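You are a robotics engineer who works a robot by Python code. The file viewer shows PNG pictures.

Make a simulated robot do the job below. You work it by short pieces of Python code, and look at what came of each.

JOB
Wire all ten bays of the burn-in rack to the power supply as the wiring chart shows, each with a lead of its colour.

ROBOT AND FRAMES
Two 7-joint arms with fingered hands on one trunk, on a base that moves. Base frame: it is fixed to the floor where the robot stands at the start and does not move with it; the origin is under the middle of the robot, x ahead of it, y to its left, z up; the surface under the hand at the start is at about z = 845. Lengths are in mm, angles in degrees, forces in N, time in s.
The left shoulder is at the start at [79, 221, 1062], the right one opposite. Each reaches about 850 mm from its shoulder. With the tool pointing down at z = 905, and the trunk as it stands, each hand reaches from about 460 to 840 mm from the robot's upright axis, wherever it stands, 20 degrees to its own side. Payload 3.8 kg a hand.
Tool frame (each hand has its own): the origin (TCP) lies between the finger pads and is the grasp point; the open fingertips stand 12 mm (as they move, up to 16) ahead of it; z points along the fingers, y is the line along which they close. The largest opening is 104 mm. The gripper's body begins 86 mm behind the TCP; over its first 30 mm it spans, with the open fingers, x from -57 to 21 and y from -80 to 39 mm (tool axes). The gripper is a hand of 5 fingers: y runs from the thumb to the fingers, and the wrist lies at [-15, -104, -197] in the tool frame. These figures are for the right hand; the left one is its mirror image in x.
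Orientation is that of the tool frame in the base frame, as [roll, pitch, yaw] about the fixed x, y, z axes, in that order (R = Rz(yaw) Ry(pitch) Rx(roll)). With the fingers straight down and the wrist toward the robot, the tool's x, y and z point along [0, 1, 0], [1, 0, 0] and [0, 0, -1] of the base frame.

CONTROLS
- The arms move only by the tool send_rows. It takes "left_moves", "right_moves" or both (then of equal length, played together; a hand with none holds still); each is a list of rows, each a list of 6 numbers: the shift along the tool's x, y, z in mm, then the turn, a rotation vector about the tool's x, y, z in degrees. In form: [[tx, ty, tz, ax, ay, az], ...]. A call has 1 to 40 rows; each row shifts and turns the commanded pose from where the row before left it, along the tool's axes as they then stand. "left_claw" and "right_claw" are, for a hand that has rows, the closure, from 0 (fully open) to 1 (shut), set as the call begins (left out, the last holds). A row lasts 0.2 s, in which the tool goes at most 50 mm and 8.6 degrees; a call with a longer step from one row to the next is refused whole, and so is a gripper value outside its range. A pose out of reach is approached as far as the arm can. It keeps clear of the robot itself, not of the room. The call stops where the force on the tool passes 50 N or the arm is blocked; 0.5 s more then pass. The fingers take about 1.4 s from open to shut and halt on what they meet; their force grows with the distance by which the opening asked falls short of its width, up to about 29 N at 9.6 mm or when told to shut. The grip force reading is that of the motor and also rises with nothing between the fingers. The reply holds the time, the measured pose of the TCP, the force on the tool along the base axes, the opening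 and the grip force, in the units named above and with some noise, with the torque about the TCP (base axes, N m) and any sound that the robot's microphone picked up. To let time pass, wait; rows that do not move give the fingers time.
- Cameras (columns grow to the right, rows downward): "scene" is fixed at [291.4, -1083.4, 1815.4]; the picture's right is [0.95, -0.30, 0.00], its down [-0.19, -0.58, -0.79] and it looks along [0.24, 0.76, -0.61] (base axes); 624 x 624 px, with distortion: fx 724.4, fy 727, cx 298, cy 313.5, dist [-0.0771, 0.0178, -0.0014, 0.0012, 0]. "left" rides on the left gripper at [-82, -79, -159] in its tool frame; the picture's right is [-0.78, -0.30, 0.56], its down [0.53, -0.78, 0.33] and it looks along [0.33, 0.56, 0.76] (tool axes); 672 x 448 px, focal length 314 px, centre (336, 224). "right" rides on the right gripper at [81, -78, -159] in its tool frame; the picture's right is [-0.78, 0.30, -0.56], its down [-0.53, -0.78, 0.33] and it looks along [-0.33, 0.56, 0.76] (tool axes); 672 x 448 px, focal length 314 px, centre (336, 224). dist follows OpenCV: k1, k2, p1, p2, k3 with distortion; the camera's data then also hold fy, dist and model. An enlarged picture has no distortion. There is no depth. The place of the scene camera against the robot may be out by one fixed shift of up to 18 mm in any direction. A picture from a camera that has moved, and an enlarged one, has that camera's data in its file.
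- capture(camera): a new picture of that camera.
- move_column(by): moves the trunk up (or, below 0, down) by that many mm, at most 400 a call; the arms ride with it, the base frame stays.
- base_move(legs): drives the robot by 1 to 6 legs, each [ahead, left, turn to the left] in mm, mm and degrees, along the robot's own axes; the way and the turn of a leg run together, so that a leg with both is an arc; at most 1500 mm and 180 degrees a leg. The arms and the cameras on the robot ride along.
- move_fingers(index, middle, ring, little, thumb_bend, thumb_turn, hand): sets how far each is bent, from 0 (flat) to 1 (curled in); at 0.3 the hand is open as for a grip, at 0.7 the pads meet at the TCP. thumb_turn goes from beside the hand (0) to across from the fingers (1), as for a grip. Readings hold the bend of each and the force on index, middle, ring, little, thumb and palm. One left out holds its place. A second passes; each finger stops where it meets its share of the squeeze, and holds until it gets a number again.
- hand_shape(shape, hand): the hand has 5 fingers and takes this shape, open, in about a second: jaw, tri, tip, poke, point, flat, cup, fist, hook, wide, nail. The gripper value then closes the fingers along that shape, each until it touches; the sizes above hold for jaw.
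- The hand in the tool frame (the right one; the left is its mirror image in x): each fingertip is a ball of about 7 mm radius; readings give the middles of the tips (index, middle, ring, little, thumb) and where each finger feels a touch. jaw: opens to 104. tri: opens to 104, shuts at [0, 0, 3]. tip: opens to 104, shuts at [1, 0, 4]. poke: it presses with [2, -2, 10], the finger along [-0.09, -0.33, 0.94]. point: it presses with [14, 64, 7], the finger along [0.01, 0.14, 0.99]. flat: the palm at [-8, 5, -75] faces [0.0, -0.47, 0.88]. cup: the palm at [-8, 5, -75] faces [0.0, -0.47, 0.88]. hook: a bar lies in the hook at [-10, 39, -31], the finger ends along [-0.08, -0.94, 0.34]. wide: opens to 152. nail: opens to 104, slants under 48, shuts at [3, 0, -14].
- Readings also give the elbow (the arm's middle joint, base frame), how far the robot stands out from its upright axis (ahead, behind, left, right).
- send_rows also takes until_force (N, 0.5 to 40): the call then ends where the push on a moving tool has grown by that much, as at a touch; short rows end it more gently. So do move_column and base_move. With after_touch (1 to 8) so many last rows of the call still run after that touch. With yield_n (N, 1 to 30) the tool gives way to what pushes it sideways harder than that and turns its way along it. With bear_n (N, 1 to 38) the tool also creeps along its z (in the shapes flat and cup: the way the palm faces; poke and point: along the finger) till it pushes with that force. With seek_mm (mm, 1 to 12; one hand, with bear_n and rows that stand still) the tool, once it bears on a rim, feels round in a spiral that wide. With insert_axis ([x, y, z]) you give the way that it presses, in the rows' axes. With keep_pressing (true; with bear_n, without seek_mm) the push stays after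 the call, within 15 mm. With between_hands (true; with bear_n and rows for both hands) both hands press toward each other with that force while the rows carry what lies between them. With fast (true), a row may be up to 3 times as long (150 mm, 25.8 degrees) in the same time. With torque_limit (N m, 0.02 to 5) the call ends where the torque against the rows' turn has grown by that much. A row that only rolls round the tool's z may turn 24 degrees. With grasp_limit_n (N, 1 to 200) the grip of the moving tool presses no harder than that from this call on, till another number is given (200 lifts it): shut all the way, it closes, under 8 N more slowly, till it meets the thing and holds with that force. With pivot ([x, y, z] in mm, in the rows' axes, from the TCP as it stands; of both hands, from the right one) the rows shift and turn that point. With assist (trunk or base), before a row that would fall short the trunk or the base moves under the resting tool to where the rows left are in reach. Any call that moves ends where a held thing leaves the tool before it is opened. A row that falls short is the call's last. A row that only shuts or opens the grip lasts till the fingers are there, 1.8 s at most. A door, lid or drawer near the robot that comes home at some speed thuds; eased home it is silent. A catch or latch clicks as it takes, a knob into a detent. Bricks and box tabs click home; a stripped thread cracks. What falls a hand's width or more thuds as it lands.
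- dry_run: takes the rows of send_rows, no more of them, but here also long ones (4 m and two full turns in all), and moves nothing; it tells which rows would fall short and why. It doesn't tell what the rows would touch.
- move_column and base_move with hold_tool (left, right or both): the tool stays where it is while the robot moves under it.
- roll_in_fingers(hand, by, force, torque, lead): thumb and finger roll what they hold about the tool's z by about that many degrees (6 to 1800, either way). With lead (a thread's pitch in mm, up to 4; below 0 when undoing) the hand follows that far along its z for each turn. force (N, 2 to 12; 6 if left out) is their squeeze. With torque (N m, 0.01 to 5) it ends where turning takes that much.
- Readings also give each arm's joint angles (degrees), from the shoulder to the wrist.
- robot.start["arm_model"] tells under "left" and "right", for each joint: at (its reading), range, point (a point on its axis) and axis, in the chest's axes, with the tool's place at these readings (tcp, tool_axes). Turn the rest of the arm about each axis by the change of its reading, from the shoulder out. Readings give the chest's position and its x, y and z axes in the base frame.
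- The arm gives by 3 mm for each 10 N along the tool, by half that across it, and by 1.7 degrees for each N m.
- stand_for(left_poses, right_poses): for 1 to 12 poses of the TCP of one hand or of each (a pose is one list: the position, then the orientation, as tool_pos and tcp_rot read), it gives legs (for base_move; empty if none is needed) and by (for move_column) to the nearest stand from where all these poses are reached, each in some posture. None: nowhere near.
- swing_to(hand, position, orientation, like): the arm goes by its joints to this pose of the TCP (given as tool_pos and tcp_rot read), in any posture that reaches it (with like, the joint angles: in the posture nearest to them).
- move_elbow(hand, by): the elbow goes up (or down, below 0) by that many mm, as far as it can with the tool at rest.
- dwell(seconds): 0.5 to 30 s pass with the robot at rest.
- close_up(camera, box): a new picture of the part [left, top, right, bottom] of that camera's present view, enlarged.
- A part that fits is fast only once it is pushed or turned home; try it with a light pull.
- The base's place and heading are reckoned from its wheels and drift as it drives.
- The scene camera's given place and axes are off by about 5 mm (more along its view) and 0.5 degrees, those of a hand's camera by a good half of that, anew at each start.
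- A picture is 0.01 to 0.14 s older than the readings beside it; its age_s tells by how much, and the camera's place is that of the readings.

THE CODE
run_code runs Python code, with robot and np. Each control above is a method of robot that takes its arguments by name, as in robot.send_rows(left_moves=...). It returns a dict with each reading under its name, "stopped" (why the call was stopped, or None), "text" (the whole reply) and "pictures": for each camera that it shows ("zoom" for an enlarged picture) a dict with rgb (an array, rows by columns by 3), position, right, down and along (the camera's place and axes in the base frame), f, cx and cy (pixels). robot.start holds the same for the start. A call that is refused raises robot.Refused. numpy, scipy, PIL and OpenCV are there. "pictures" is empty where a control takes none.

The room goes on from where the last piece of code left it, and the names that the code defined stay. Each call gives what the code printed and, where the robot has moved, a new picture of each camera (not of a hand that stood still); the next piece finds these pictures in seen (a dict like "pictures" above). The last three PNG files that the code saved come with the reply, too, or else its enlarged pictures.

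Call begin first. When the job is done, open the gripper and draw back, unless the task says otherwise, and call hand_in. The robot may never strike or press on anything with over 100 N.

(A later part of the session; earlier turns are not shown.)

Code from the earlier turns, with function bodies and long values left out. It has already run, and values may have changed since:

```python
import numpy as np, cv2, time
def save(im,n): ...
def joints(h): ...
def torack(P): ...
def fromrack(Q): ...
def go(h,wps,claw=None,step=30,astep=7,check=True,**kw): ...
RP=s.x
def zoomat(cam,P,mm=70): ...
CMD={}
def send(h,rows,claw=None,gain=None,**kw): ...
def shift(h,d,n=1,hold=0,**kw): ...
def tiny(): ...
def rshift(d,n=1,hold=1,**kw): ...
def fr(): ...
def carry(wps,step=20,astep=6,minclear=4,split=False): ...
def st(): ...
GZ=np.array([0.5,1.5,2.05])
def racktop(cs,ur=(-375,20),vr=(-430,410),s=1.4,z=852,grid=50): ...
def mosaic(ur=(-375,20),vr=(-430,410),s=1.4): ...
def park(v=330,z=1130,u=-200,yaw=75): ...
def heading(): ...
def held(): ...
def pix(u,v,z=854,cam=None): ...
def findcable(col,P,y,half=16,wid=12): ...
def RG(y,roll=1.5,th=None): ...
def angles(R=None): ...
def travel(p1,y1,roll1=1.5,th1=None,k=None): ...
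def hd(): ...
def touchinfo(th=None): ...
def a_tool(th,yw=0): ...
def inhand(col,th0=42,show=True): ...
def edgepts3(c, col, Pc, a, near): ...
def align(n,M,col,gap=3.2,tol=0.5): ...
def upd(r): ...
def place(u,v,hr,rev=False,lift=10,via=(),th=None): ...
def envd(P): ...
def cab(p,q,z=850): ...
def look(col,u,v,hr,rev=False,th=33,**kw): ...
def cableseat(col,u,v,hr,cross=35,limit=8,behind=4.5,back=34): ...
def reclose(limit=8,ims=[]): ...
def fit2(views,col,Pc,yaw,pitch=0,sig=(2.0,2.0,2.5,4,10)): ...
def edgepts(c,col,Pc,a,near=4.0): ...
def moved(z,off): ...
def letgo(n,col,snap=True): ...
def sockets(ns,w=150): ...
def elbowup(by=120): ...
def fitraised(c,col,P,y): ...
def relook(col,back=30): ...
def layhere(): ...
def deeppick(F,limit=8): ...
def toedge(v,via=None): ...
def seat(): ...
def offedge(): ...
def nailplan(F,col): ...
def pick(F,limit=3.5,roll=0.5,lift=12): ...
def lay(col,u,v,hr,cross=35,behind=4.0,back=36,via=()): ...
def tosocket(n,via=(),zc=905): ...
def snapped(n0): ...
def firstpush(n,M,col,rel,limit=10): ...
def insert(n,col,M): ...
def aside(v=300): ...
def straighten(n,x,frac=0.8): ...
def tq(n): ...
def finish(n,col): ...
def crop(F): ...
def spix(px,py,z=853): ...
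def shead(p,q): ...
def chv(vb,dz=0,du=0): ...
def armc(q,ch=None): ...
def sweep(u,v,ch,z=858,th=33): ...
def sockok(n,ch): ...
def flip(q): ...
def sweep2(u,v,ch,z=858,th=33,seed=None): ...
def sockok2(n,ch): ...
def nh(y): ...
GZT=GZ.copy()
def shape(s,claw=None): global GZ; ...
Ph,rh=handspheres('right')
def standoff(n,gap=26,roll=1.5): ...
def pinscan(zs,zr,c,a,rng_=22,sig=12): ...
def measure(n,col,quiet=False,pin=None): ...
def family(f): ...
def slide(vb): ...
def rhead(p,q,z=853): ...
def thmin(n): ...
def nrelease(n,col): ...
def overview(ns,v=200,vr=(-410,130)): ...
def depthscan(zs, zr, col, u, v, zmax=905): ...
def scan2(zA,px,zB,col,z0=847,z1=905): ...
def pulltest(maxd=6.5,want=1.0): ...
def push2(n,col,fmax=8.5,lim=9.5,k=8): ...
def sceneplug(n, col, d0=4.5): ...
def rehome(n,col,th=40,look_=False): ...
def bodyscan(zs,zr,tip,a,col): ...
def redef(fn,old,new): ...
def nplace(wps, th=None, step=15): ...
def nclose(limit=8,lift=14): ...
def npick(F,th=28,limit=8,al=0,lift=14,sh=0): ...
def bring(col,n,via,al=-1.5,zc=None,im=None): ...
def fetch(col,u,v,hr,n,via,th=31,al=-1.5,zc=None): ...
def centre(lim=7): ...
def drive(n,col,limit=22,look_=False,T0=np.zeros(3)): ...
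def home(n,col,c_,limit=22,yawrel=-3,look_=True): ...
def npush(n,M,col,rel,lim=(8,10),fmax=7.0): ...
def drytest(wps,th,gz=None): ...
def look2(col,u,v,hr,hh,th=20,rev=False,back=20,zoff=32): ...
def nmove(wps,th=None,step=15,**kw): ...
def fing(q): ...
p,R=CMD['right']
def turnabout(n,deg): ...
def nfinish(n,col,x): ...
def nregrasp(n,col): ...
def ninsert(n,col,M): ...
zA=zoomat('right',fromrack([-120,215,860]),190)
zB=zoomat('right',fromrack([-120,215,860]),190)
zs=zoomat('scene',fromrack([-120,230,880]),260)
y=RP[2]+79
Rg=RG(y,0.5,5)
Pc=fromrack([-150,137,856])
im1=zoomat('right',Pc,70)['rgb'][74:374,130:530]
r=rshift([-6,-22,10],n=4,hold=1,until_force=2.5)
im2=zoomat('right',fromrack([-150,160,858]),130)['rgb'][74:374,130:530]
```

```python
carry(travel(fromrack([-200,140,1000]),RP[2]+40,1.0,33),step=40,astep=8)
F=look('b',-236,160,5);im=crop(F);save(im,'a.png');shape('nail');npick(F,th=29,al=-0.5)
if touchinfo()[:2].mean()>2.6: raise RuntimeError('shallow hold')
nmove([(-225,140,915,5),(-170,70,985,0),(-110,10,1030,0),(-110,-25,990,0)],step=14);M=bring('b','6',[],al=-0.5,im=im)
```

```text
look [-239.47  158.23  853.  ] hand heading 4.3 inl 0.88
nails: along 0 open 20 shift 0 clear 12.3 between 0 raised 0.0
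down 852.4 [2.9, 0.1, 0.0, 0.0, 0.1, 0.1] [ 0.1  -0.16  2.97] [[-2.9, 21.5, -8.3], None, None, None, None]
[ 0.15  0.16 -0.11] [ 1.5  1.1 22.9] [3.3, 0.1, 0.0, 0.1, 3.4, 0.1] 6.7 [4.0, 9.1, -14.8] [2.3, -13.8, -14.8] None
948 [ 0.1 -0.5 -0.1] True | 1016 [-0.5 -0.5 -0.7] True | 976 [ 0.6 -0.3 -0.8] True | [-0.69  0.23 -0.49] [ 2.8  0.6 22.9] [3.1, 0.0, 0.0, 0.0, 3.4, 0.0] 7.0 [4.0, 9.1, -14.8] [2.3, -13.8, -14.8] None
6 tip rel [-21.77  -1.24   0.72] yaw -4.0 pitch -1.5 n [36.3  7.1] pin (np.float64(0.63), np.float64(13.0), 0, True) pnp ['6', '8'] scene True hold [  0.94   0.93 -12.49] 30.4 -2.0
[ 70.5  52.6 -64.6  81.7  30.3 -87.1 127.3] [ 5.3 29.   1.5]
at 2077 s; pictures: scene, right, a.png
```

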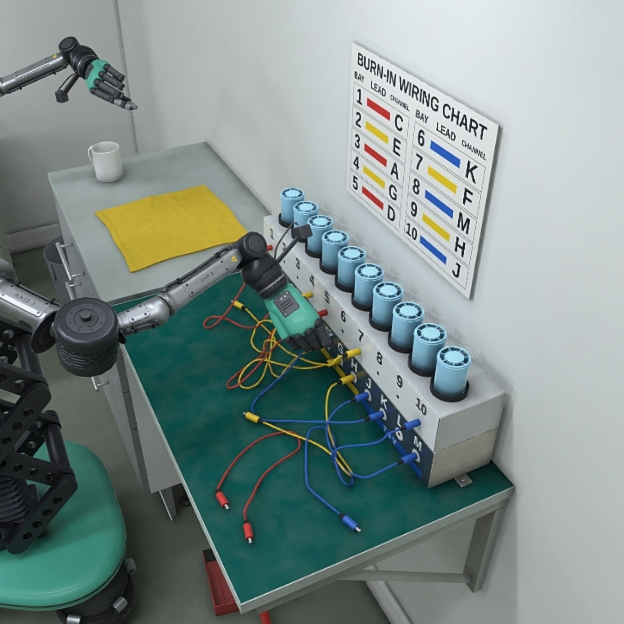

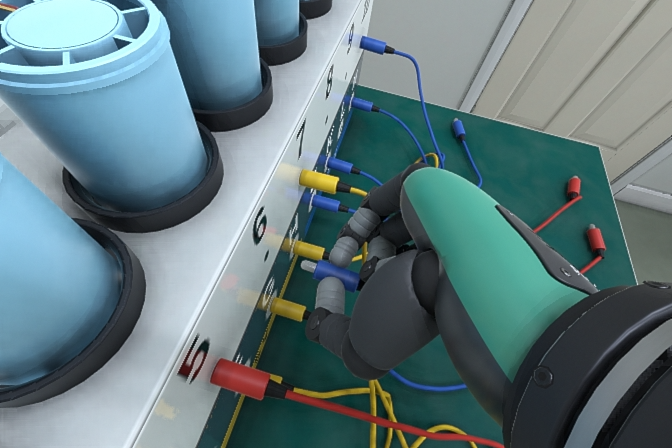

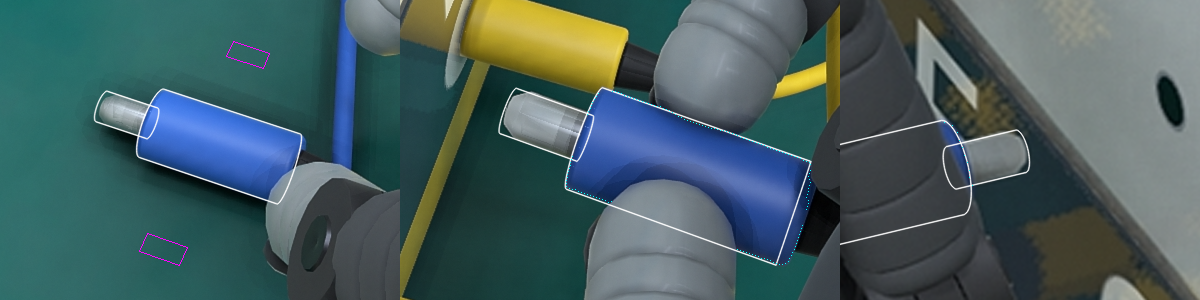

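```python
ninsert('6','b',M);overview(['6'],380,(-410,400))
```

```text
align [[-6.7, 0.3, -0.7], [-3.9, -0.3, 0.1]]
pitch -0.0 turned 5.0 lifted 0.0
   ([-1.7, -0.4, -0.2], [3.9, 1.5, 22.9], [-19.0, 0.7, 2.8])
   ([-1.5, -1.0, -0.1], [4.2, 2.1, 22.3], [-17.6, 0.9, 4.1])
   ([-2.6, -0.5, 0.2], [6.1, 3.8, 22.3], [-16.5, 0.2, 4.4])
   ([-4.1, -0.4, 0.2], [6.0, 3.1, 22.3], [-15.7, 1.0, 4.8])
   ([-4.9, -1.0, -0.1], [4.0, 3.3, 22.5], [-14.7, 1.0, 5.2])
   ([-6.3, 0.4, -0.1], [5.3, 2.9, 21.8], [-14.1, -0.9, 4.2])
   ([-7.3, 0.3, -0.3], [5.4, 3.7, 21.8], [-12.9, 0.3, 4.6])
depth [3.8  8.63 4.9 ]
pull test True [-3.4, -1.1, 1.2, 1.4]
scene sees plug 1.0
half in [3.99 4.1  0.03] [-17.66  -1.41  -0.01]
   touch [-0.4  0.1 22.7]
   pinch at [-21.65   0.17  -0.12]
SOUND ['heard: snap']
regrip [-0.  -0.4 19.7] snap True max -17.3
pull 3.1 then [9.84 5.16 4.12]
at 2121 s; pictures: scene, right, a.png
```

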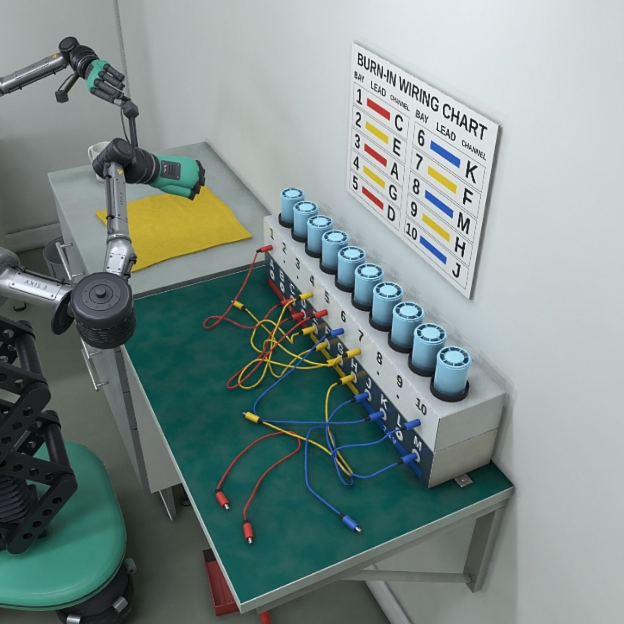

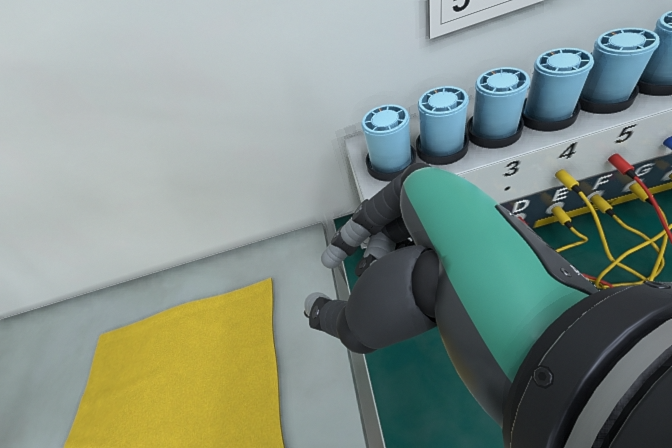

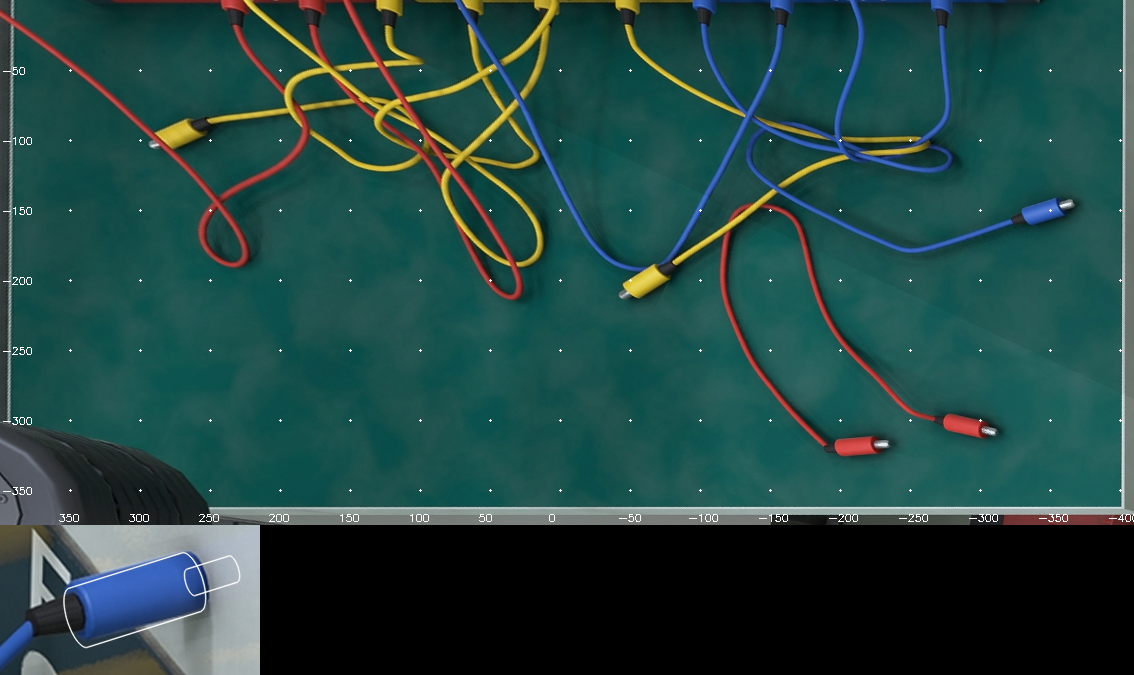

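```python
family('B');carry(travel(fromrack([-180,330,960]),RP[2]-50,1.0,35),step=40,astep=8)
F=look('y',-99,270,110,rev=True,th=36);save(crop(F),'a.png');print(joints('right'))
Rg=RG(F['y'],0.5,36);p=np.r_[F['p'][:2],855.5]-Rg@GZ;print(np.round(envd(p+Ph@Rg.T)-rh))
print(drytest([(-99,270,856,-70),(-135,315,868,-45),(-215,320,868,0)],36,GZT))
```

```text
swing 99 [[123.0, 103.0, -92.0, 132.0, -12.0, -42.0, 35.0], [100.0, 37.0, -61.0, 82.0, -61.0, 35.0, 62.0], [136.0, 59.0, -124.0, 126.0, -109.0, 112.0, -4.0]]
{'err': 36.5, 'clear': 46, 'marg': 1, 'armarm': 121, 'jump': 18, 'q': array([  91.,  -15., -129.,   23.,  -75.,  113.,   26.])} right hand would fall short: row 1, 2 (row 1: joint 2, 3, 6 at its end (1 is at the shoulder); short by 26.0 mm and 6.0 degrees; no clear posture reaches the last pose from here; it does with the base 100.0 mm ahead and 0.0 to the left; it does with the tool turned by [11.0, -22.0, 18.0] degrees about the base axes; with assist the robot looks for a place from which the rows are in reach)
right fi
Traceback (most recent call last):
  File "code220", line 2, in <module>
    F=look('y',-99,270,110,rev=True,th=36);save(crop(F),'a.png');print(joints('right'))
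  File "code86", line 25, in look
    F=_look(col,u,v,hr,rev=rev,th=th,**kw);z=F['c'];F['p0']=np.array([F['x'][0],F['x'][1],853.]);nailplan(F,col);COL['c']=col;return F
  File "code74", line 19, in look
    carry(w,step=40,astep=8);send('right',[[0]*6],claw=0.8)
    ~~~~~^^^^^^^^^^^^^^^^^^^
  File "code55", line 27, in carry
    if 'every row is in reach' not in d or s['clear']<minclear or s['armarm']<30: print(s,d[:400]);raise RuntimeError('unsafe')
                                                                                                   ^^^^^^^^^^^^^^^^^^^^^^^^^^^^
RuntimeError: unsafe
at 2133 s; pictures: scene, right
```

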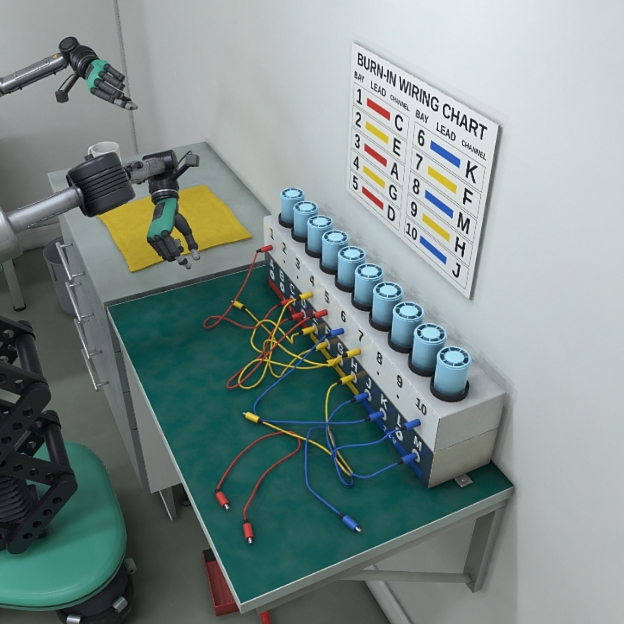

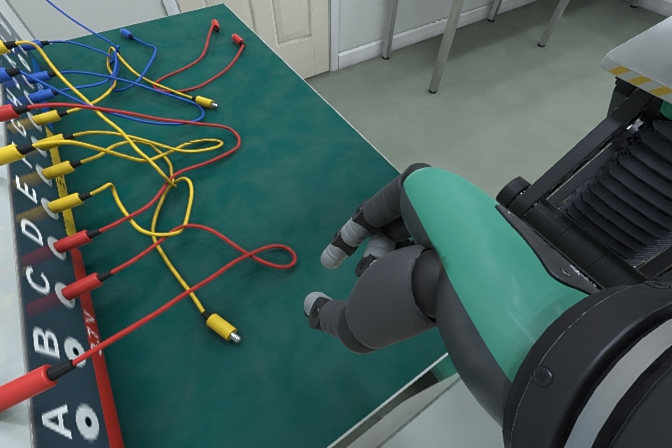

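```python
family('A');F=look2('y',-99,270,110,70,th=20,back=45,zoff=60);save(crop(F),'a.png');print(joints('right'))
for th in (-20,-30,-40):
    Rg=RG(F['y'],0.5,th);p=np.r_[F['p'][:2],855.5]-Rg@GZ;print(th,np.round(envd(p+Ph@Rg.T)-rh).tolist())
    print(drytest([(-150,300,930,100),(-105,285,885,110),(-99,270,856,110),(-125,315,868,125),(-200,325,868,160)],th,GZT))
```

```text
swing 92 [[106.0, 87.0, -96.0, 127.0, -77.0, 85.0, 10.0], [117.0, 97.0, -79.0, 135.0, 55.0, 16.0, 52.0], [71.0, 105.0, -59.0, 125.0, 94.0, -45.0, 55.0]]
look [-96.94 271.56 853.  ] hand heading 113.9 inl 0.9
nails: along 0 open 20 shift 0 clear 20 between 0 raised 0.0
[ 64.5  54.7 -67.9 108.1  41.4 -63.7  82.9]
-20 [-0.0, -0.0, 17.0, 20.0, 34.0, 47.0, 32.0, 26.0, 50.0, 39.0, 29.0, 50.0, 47.0, 69.0, 37.0, 71.0, 110.0, 142.0, 101.0]
(True, 'every row is in reach\nright fingertips at the last pose, as now bent (base frame): [[454.0, 232.0, 868.0], [441.0, 214.0, 918.0], [452.0, 209.0, 932.0')
-30 [-0.0, 0.0, 15.0, 18.0, 30.0, 60.0, 42.0, 26.0, 54.0, 41.0, 29.0, 54.0, 43.0, 62.0, 45.0, 78.0, 111.0, 134.0, 73.0]
(True, 'every row is in reach\nright fingertips at the last pose, as now bent (base frame): [[454.0, 232.0, 868.0], [433.0, 216.0, 916.0], [441.0, 211.0, 932.0')
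-40 [-0.0, 0.0, 13.0, 16.0, 25.0, 50.0, 55.0, 32.0, 52.0, 42.0, 27.0, 56.0, 37.0, 53.0, 55.0, 70.0, 96.0, 109.0, 44.0]
(True, 'every row is in reach\nright fingertips at the last pose, as now bent (base frame): [[454.0, 232.0, 868.0], [425.0, 218.0, 912.0], [431.0, 214.0, 930.0')
at 2146 s; pictures: scene, right, a.png
```

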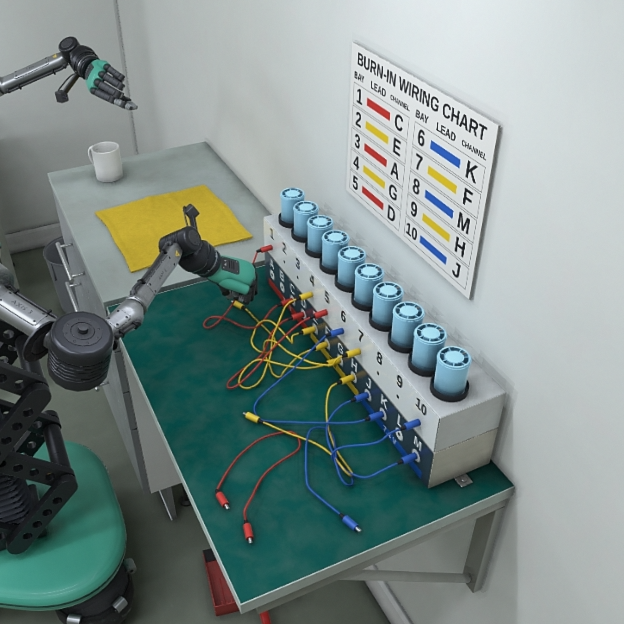

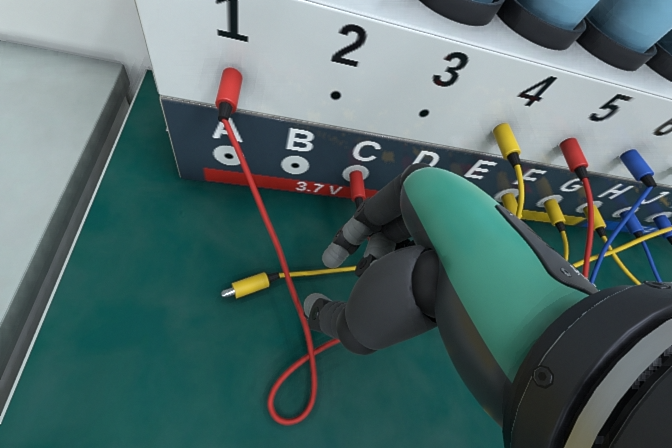

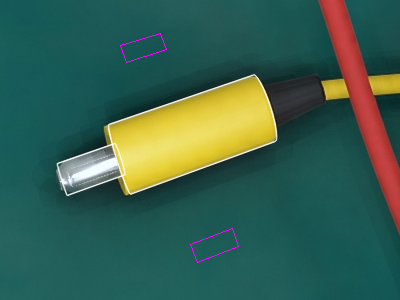

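```python
import inspect
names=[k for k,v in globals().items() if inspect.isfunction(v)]
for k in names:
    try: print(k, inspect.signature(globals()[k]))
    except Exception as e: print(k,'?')
print({k:(v if not hasattr(v,'shape') or np.size(v)<10 else '...') for k,v in F.items()} if isinstance(F,dict) else F)
```

```text
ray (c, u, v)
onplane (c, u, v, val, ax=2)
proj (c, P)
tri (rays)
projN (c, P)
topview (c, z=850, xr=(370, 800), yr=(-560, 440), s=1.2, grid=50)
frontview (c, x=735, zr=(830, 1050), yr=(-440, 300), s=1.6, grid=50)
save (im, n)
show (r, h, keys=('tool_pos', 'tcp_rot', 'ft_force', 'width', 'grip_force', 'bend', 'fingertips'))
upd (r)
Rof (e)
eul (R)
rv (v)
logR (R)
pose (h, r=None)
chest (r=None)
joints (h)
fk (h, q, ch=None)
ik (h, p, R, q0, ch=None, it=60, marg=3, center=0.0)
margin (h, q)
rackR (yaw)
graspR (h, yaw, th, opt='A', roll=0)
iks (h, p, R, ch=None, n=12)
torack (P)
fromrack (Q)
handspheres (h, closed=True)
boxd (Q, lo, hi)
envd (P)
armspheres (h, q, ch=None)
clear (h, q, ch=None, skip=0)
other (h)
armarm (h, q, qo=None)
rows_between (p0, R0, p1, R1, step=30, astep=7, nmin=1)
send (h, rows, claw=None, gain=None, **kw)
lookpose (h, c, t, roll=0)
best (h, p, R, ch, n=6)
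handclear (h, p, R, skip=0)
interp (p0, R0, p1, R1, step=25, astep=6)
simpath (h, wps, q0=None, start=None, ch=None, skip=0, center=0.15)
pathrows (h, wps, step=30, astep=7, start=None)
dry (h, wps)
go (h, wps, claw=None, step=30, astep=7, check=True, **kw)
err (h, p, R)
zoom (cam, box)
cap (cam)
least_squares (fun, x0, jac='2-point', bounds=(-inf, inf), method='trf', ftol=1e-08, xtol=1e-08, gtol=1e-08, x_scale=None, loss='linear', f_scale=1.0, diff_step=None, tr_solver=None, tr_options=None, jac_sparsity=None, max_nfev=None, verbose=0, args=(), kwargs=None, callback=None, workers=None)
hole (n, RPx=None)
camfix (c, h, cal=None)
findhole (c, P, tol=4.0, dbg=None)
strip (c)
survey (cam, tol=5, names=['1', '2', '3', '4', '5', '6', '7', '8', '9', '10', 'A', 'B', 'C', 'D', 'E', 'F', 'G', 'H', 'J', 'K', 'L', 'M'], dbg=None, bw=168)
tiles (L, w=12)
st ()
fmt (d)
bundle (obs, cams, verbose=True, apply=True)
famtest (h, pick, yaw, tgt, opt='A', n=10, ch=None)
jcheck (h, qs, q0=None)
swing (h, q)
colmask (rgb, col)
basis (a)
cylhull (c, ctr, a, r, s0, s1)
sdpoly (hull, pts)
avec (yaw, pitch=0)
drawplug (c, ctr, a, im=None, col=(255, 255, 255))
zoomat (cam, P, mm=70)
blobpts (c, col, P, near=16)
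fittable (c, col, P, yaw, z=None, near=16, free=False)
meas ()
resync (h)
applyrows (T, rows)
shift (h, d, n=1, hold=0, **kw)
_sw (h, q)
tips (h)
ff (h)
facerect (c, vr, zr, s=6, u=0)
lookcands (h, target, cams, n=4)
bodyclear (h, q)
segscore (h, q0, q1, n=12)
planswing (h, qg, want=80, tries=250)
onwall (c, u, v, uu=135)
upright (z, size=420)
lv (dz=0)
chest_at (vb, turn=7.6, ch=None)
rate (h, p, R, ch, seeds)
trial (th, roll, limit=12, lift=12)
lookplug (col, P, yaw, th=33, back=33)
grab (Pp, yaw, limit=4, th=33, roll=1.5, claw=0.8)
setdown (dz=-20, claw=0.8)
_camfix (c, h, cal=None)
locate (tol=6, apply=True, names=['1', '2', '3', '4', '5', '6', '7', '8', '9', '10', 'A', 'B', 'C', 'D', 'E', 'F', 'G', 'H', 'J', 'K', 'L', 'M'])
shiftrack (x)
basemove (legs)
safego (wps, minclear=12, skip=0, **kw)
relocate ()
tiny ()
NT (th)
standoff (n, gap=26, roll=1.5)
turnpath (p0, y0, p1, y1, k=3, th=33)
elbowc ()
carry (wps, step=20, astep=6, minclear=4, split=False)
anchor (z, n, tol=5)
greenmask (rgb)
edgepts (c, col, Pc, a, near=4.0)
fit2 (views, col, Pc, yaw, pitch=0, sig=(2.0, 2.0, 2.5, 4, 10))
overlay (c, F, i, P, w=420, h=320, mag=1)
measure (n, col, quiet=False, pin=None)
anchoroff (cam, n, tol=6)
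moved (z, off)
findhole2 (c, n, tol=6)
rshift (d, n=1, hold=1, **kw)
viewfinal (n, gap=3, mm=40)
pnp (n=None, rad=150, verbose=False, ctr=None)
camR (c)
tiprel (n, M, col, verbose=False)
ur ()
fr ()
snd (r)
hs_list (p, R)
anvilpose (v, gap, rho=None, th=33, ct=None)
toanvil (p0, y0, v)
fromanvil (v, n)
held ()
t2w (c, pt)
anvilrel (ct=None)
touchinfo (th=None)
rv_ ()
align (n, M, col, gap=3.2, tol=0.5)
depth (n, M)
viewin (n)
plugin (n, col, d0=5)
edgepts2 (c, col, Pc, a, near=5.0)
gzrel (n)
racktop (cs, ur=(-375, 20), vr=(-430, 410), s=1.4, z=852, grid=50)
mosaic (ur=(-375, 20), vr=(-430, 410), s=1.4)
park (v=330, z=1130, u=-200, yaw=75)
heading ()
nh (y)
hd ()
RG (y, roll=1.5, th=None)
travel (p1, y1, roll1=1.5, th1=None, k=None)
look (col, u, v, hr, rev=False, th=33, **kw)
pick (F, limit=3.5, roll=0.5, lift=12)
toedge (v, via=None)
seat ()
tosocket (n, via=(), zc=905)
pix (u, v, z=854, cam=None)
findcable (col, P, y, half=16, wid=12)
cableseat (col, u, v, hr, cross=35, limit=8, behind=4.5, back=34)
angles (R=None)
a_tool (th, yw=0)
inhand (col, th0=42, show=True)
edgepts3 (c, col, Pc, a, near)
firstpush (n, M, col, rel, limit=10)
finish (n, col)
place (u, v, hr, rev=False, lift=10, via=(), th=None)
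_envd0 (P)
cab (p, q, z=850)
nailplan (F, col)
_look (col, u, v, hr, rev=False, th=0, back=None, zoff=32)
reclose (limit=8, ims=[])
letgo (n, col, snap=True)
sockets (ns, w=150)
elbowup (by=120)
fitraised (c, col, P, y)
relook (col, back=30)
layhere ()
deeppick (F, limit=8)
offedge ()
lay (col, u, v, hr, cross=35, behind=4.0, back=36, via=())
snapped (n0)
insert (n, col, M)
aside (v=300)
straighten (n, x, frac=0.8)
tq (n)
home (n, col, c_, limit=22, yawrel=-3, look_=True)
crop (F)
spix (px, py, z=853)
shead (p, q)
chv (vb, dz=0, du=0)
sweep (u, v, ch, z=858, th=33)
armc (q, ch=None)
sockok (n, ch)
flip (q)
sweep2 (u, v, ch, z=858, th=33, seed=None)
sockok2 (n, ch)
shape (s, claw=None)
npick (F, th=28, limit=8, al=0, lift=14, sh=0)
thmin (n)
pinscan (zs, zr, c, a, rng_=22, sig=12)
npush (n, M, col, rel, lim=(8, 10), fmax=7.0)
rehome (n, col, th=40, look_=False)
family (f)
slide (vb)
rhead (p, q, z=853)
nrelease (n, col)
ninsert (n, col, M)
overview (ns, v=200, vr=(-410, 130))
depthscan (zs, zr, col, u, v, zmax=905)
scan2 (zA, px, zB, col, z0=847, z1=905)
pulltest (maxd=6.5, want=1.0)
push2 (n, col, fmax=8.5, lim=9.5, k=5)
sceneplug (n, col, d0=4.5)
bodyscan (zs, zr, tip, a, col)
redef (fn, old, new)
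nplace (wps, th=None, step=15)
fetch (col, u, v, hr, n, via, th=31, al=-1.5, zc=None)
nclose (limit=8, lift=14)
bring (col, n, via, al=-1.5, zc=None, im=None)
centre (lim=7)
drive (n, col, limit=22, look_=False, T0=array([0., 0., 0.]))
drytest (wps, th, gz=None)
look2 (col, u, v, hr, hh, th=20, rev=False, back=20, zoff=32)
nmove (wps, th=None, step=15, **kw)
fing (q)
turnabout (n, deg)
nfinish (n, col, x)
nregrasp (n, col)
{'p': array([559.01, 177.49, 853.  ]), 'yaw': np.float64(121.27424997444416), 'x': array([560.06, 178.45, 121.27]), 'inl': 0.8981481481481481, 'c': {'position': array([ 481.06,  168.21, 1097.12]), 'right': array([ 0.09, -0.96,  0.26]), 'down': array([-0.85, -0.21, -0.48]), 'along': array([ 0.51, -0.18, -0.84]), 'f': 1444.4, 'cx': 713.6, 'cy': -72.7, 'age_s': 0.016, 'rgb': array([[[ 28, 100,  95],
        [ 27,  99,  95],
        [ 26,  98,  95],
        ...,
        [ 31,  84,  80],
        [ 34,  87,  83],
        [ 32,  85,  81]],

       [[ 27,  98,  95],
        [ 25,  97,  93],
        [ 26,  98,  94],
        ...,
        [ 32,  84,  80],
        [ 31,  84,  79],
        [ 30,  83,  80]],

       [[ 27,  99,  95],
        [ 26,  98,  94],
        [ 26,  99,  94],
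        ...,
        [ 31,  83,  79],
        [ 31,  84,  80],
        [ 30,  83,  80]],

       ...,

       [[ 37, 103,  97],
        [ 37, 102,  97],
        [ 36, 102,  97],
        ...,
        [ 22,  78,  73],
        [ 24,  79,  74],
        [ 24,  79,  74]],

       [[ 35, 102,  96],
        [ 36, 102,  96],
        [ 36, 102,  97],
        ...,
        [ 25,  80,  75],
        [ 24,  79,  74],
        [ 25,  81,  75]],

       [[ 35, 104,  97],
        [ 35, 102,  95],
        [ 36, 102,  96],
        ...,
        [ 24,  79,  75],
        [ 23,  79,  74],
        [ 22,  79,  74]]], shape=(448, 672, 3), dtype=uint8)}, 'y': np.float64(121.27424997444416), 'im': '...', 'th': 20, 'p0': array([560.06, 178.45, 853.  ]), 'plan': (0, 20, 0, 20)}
at 2146 s; pictures: none, as the robot has not moved
```

```python
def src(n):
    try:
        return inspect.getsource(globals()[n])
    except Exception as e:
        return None
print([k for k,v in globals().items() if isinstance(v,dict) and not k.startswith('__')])
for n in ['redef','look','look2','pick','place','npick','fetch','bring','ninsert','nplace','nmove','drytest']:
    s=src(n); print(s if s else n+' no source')
```

```text
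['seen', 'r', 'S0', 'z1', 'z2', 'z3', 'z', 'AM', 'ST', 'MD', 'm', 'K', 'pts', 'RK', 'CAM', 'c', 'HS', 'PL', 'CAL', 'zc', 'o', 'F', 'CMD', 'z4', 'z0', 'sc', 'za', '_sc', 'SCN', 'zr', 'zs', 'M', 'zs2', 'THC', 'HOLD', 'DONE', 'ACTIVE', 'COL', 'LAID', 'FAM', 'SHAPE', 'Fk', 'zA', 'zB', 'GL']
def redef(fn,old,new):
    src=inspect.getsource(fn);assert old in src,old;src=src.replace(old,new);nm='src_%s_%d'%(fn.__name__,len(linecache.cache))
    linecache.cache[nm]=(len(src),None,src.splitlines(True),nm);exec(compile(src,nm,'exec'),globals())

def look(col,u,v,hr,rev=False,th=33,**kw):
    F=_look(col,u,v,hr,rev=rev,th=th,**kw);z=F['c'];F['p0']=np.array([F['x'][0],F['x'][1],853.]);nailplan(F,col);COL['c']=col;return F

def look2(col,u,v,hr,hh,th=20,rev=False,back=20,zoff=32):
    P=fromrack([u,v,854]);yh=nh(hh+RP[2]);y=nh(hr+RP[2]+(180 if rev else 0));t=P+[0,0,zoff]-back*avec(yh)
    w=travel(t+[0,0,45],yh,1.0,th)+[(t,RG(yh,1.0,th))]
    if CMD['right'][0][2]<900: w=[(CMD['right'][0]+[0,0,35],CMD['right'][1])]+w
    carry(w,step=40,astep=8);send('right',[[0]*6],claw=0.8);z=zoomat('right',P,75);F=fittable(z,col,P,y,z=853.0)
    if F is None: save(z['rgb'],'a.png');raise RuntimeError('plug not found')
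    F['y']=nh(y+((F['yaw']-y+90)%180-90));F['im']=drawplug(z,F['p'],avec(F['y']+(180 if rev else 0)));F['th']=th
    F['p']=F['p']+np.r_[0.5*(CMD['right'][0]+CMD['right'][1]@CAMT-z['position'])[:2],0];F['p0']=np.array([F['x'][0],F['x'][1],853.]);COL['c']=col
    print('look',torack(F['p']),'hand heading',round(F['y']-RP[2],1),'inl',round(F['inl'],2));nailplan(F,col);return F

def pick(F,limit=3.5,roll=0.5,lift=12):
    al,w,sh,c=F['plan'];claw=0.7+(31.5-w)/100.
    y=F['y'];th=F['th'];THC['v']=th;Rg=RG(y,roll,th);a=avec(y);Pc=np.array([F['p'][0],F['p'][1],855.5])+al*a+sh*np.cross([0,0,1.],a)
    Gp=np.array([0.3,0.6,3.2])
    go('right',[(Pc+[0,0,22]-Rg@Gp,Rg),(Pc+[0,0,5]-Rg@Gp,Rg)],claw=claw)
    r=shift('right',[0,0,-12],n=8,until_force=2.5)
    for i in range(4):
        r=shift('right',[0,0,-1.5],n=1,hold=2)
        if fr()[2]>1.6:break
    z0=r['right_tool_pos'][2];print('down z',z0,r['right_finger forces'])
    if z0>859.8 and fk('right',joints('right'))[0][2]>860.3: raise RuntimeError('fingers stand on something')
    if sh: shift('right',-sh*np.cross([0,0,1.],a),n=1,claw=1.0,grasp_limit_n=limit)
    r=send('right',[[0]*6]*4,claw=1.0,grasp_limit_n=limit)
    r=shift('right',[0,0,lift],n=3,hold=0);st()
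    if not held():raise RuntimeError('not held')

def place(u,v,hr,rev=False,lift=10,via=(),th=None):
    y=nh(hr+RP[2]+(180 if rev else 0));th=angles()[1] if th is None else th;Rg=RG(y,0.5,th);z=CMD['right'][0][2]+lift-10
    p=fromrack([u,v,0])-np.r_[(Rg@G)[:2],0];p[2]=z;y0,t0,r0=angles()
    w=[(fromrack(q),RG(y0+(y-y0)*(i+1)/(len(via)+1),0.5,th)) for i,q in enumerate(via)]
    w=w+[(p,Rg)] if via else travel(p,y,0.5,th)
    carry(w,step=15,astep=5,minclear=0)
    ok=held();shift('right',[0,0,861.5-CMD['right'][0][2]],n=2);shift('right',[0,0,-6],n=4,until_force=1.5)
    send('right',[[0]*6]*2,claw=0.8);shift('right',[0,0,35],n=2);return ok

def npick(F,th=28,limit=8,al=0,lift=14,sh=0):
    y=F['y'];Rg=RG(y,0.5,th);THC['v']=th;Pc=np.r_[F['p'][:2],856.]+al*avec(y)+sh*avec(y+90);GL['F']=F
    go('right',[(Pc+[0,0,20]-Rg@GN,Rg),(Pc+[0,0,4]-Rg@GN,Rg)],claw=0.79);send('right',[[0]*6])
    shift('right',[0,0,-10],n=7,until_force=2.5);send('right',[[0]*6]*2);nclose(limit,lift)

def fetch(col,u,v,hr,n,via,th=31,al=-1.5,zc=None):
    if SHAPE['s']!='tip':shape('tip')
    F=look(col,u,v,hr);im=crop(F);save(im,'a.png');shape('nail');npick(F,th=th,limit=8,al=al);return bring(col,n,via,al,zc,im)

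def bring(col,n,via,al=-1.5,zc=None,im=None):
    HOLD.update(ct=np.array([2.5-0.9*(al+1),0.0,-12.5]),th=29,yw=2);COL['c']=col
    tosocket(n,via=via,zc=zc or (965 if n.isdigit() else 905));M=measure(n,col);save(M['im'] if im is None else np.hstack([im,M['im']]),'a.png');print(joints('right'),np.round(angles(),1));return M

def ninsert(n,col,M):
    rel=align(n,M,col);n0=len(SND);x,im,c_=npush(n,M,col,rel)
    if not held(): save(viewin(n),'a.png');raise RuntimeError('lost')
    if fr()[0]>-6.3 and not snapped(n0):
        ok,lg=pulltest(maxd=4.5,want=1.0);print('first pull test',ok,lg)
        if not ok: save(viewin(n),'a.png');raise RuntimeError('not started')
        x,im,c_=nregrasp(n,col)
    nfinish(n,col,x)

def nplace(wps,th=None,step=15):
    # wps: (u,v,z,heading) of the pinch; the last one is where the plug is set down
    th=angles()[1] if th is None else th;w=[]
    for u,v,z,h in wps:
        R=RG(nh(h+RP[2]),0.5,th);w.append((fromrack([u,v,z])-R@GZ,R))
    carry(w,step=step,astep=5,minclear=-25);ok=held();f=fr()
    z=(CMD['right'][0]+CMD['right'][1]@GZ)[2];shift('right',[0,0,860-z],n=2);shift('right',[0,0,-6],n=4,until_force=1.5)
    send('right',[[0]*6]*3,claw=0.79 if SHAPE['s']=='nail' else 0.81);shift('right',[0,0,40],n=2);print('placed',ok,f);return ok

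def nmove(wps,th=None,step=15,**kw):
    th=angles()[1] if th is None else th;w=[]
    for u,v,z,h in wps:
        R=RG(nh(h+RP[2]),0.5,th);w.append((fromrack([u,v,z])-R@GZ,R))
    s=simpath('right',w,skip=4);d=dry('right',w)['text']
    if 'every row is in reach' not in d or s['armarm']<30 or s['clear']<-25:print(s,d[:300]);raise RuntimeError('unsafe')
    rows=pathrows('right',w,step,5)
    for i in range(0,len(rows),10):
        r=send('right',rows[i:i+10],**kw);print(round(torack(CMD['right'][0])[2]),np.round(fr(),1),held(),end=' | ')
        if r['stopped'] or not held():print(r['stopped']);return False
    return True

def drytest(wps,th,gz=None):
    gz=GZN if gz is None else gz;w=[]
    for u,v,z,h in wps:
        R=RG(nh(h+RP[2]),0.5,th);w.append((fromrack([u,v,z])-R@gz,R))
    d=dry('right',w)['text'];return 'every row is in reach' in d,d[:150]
at 2146 s; pictures: none, as the robot has not moved
```

```python
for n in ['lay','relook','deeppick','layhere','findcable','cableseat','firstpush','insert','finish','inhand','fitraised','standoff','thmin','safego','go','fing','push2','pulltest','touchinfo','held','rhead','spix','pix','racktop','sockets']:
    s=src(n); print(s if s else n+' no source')
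print(torack(CMD['right'][0]),angles(),joints('right'))
save(mosaic(),'a.png')
```

```text
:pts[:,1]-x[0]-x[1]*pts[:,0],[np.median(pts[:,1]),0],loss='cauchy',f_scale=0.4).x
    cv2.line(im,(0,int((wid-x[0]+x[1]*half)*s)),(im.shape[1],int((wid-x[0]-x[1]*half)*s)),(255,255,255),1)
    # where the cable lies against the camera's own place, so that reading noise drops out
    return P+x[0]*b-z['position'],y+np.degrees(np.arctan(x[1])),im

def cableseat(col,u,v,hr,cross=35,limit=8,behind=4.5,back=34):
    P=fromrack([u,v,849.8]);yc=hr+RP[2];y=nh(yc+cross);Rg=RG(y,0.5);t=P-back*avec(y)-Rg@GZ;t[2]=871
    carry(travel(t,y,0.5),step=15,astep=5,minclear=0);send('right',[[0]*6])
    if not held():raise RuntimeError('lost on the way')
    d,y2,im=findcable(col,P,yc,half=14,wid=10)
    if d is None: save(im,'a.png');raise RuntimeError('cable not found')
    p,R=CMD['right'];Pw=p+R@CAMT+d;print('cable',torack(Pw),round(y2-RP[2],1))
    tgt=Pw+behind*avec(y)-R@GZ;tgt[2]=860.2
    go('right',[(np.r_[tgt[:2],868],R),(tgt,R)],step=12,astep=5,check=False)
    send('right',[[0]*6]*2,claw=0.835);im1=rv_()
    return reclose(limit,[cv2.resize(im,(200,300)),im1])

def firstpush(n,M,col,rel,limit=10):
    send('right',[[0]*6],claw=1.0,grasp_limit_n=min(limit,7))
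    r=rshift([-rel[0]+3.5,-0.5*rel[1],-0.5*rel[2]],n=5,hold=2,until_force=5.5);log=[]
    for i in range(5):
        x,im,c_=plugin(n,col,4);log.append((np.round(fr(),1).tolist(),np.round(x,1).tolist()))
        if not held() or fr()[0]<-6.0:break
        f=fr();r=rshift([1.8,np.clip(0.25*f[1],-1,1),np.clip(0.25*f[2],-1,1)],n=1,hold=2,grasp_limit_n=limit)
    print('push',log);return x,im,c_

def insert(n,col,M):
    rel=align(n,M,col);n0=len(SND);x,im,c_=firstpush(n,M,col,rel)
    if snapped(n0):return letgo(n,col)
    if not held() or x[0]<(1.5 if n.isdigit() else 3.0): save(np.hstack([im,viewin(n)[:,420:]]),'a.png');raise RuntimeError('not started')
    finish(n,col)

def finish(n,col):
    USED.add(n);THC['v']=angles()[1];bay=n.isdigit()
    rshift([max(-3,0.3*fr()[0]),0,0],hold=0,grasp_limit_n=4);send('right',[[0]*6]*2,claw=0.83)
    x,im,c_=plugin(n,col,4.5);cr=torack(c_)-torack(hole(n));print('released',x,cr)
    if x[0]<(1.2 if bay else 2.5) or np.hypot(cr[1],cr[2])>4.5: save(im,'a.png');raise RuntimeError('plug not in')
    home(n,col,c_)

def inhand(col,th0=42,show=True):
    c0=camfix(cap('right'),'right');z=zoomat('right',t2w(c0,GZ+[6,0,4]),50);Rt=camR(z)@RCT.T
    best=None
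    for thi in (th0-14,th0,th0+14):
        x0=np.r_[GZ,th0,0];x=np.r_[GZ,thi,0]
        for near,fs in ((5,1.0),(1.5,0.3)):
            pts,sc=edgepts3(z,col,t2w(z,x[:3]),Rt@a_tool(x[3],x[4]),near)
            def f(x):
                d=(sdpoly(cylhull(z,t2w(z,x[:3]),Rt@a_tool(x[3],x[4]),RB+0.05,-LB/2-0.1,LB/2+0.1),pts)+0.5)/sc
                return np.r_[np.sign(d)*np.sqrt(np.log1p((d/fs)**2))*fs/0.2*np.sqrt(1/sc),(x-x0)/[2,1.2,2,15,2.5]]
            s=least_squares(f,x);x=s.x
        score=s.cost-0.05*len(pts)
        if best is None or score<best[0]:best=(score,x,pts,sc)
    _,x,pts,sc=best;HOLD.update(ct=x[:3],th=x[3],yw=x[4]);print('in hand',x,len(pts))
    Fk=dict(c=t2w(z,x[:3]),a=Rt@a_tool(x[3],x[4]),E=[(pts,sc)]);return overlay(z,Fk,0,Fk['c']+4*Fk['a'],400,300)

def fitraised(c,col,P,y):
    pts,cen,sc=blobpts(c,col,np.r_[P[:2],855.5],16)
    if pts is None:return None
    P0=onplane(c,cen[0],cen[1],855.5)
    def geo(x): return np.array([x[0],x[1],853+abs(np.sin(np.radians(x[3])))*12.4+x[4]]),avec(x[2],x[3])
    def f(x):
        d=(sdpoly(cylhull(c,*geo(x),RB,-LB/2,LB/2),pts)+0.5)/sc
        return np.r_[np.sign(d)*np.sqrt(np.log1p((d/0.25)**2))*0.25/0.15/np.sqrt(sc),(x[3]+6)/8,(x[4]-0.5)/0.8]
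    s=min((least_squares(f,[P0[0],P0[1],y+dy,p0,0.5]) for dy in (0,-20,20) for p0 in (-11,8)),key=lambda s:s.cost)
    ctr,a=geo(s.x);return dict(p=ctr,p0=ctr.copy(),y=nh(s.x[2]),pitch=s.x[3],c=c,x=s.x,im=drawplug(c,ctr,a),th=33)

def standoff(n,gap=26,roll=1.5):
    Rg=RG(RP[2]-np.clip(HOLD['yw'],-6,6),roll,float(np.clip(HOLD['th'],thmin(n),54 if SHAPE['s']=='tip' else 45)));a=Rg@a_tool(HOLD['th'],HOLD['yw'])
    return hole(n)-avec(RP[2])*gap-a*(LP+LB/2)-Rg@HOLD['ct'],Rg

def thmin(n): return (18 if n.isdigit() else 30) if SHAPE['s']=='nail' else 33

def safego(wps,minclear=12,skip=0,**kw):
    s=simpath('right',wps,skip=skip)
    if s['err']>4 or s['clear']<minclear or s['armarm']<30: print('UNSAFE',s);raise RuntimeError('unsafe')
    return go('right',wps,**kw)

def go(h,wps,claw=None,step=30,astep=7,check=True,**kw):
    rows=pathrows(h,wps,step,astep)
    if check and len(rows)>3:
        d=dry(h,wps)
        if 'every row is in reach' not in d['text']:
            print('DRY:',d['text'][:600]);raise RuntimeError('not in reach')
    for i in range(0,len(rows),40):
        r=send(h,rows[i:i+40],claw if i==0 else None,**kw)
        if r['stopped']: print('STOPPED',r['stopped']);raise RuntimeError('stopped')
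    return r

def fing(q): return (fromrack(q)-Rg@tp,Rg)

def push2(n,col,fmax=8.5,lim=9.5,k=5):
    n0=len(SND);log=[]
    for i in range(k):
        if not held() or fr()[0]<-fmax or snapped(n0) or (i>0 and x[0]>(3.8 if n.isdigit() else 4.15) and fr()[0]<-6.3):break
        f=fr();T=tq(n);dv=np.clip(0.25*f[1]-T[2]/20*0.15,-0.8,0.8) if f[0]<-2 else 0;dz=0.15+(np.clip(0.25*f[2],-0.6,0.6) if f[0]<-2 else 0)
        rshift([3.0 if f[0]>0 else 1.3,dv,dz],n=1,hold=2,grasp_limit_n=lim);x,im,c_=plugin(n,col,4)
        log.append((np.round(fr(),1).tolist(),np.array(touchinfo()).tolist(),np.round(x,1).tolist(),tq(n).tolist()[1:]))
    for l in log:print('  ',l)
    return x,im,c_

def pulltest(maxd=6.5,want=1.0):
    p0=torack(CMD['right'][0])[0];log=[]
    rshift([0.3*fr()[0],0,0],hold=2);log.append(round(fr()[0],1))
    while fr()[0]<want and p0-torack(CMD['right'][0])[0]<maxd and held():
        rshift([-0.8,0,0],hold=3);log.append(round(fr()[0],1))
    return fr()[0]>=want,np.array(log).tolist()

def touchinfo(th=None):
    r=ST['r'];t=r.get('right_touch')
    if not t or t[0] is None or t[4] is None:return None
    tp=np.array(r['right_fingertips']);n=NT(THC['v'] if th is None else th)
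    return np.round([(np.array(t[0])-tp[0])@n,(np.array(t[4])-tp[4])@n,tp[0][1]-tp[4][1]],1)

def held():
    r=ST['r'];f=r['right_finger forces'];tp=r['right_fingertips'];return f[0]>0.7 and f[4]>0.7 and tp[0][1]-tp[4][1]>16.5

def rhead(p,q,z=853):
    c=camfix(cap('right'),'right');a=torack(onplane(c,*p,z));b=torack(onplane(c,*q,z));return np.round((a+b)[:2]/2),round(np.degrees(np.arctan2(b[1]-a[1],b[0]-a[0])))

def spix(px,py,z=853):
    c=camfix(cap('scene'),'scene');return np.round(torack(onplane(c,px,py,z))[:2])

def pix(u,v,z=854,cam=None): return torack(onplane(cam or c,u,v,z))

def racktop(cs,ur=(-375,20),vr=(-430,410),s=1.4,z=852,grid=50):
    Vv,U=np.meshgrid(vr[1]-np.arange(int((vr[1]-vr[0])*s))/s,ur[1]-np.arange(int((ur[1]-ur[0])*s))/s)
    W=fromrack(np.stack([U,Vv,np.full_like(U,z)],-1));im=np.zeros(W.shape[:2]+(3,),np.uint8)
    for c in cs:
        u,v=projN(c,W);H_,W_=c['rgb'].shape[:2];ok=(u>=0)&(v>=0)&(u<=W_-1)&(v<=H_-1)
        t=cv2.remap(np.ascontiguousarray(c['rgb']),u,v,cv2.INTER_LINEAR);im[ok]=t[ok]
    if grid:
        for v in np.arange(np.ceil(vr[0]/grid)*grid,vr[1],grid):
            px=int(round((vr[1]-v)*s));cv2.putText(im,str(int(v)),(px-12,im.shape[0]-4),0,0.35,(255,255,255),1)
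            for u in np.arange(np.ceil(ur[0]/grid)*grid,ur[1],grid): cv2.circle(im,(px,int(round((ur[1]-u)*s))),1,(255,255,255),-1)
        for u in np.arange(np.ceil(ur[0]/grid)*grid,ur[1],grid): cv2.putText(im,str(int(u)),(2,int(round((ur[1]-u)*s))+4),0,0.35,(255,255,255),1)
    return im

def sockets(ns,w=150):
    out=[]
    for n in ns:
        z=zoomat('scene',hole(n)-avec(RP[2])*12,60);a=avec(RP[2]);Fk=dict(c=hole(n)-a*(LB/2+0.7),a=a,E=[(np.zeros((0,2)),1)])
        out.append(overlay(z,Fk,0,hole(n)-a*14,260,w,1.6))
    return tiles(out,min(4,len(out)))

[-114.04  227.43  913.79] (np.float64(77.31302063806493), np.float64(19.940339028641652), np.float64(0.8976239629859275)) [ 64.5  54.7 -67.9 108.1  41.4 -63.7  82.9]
at 2146 s; pictures: a.png
```

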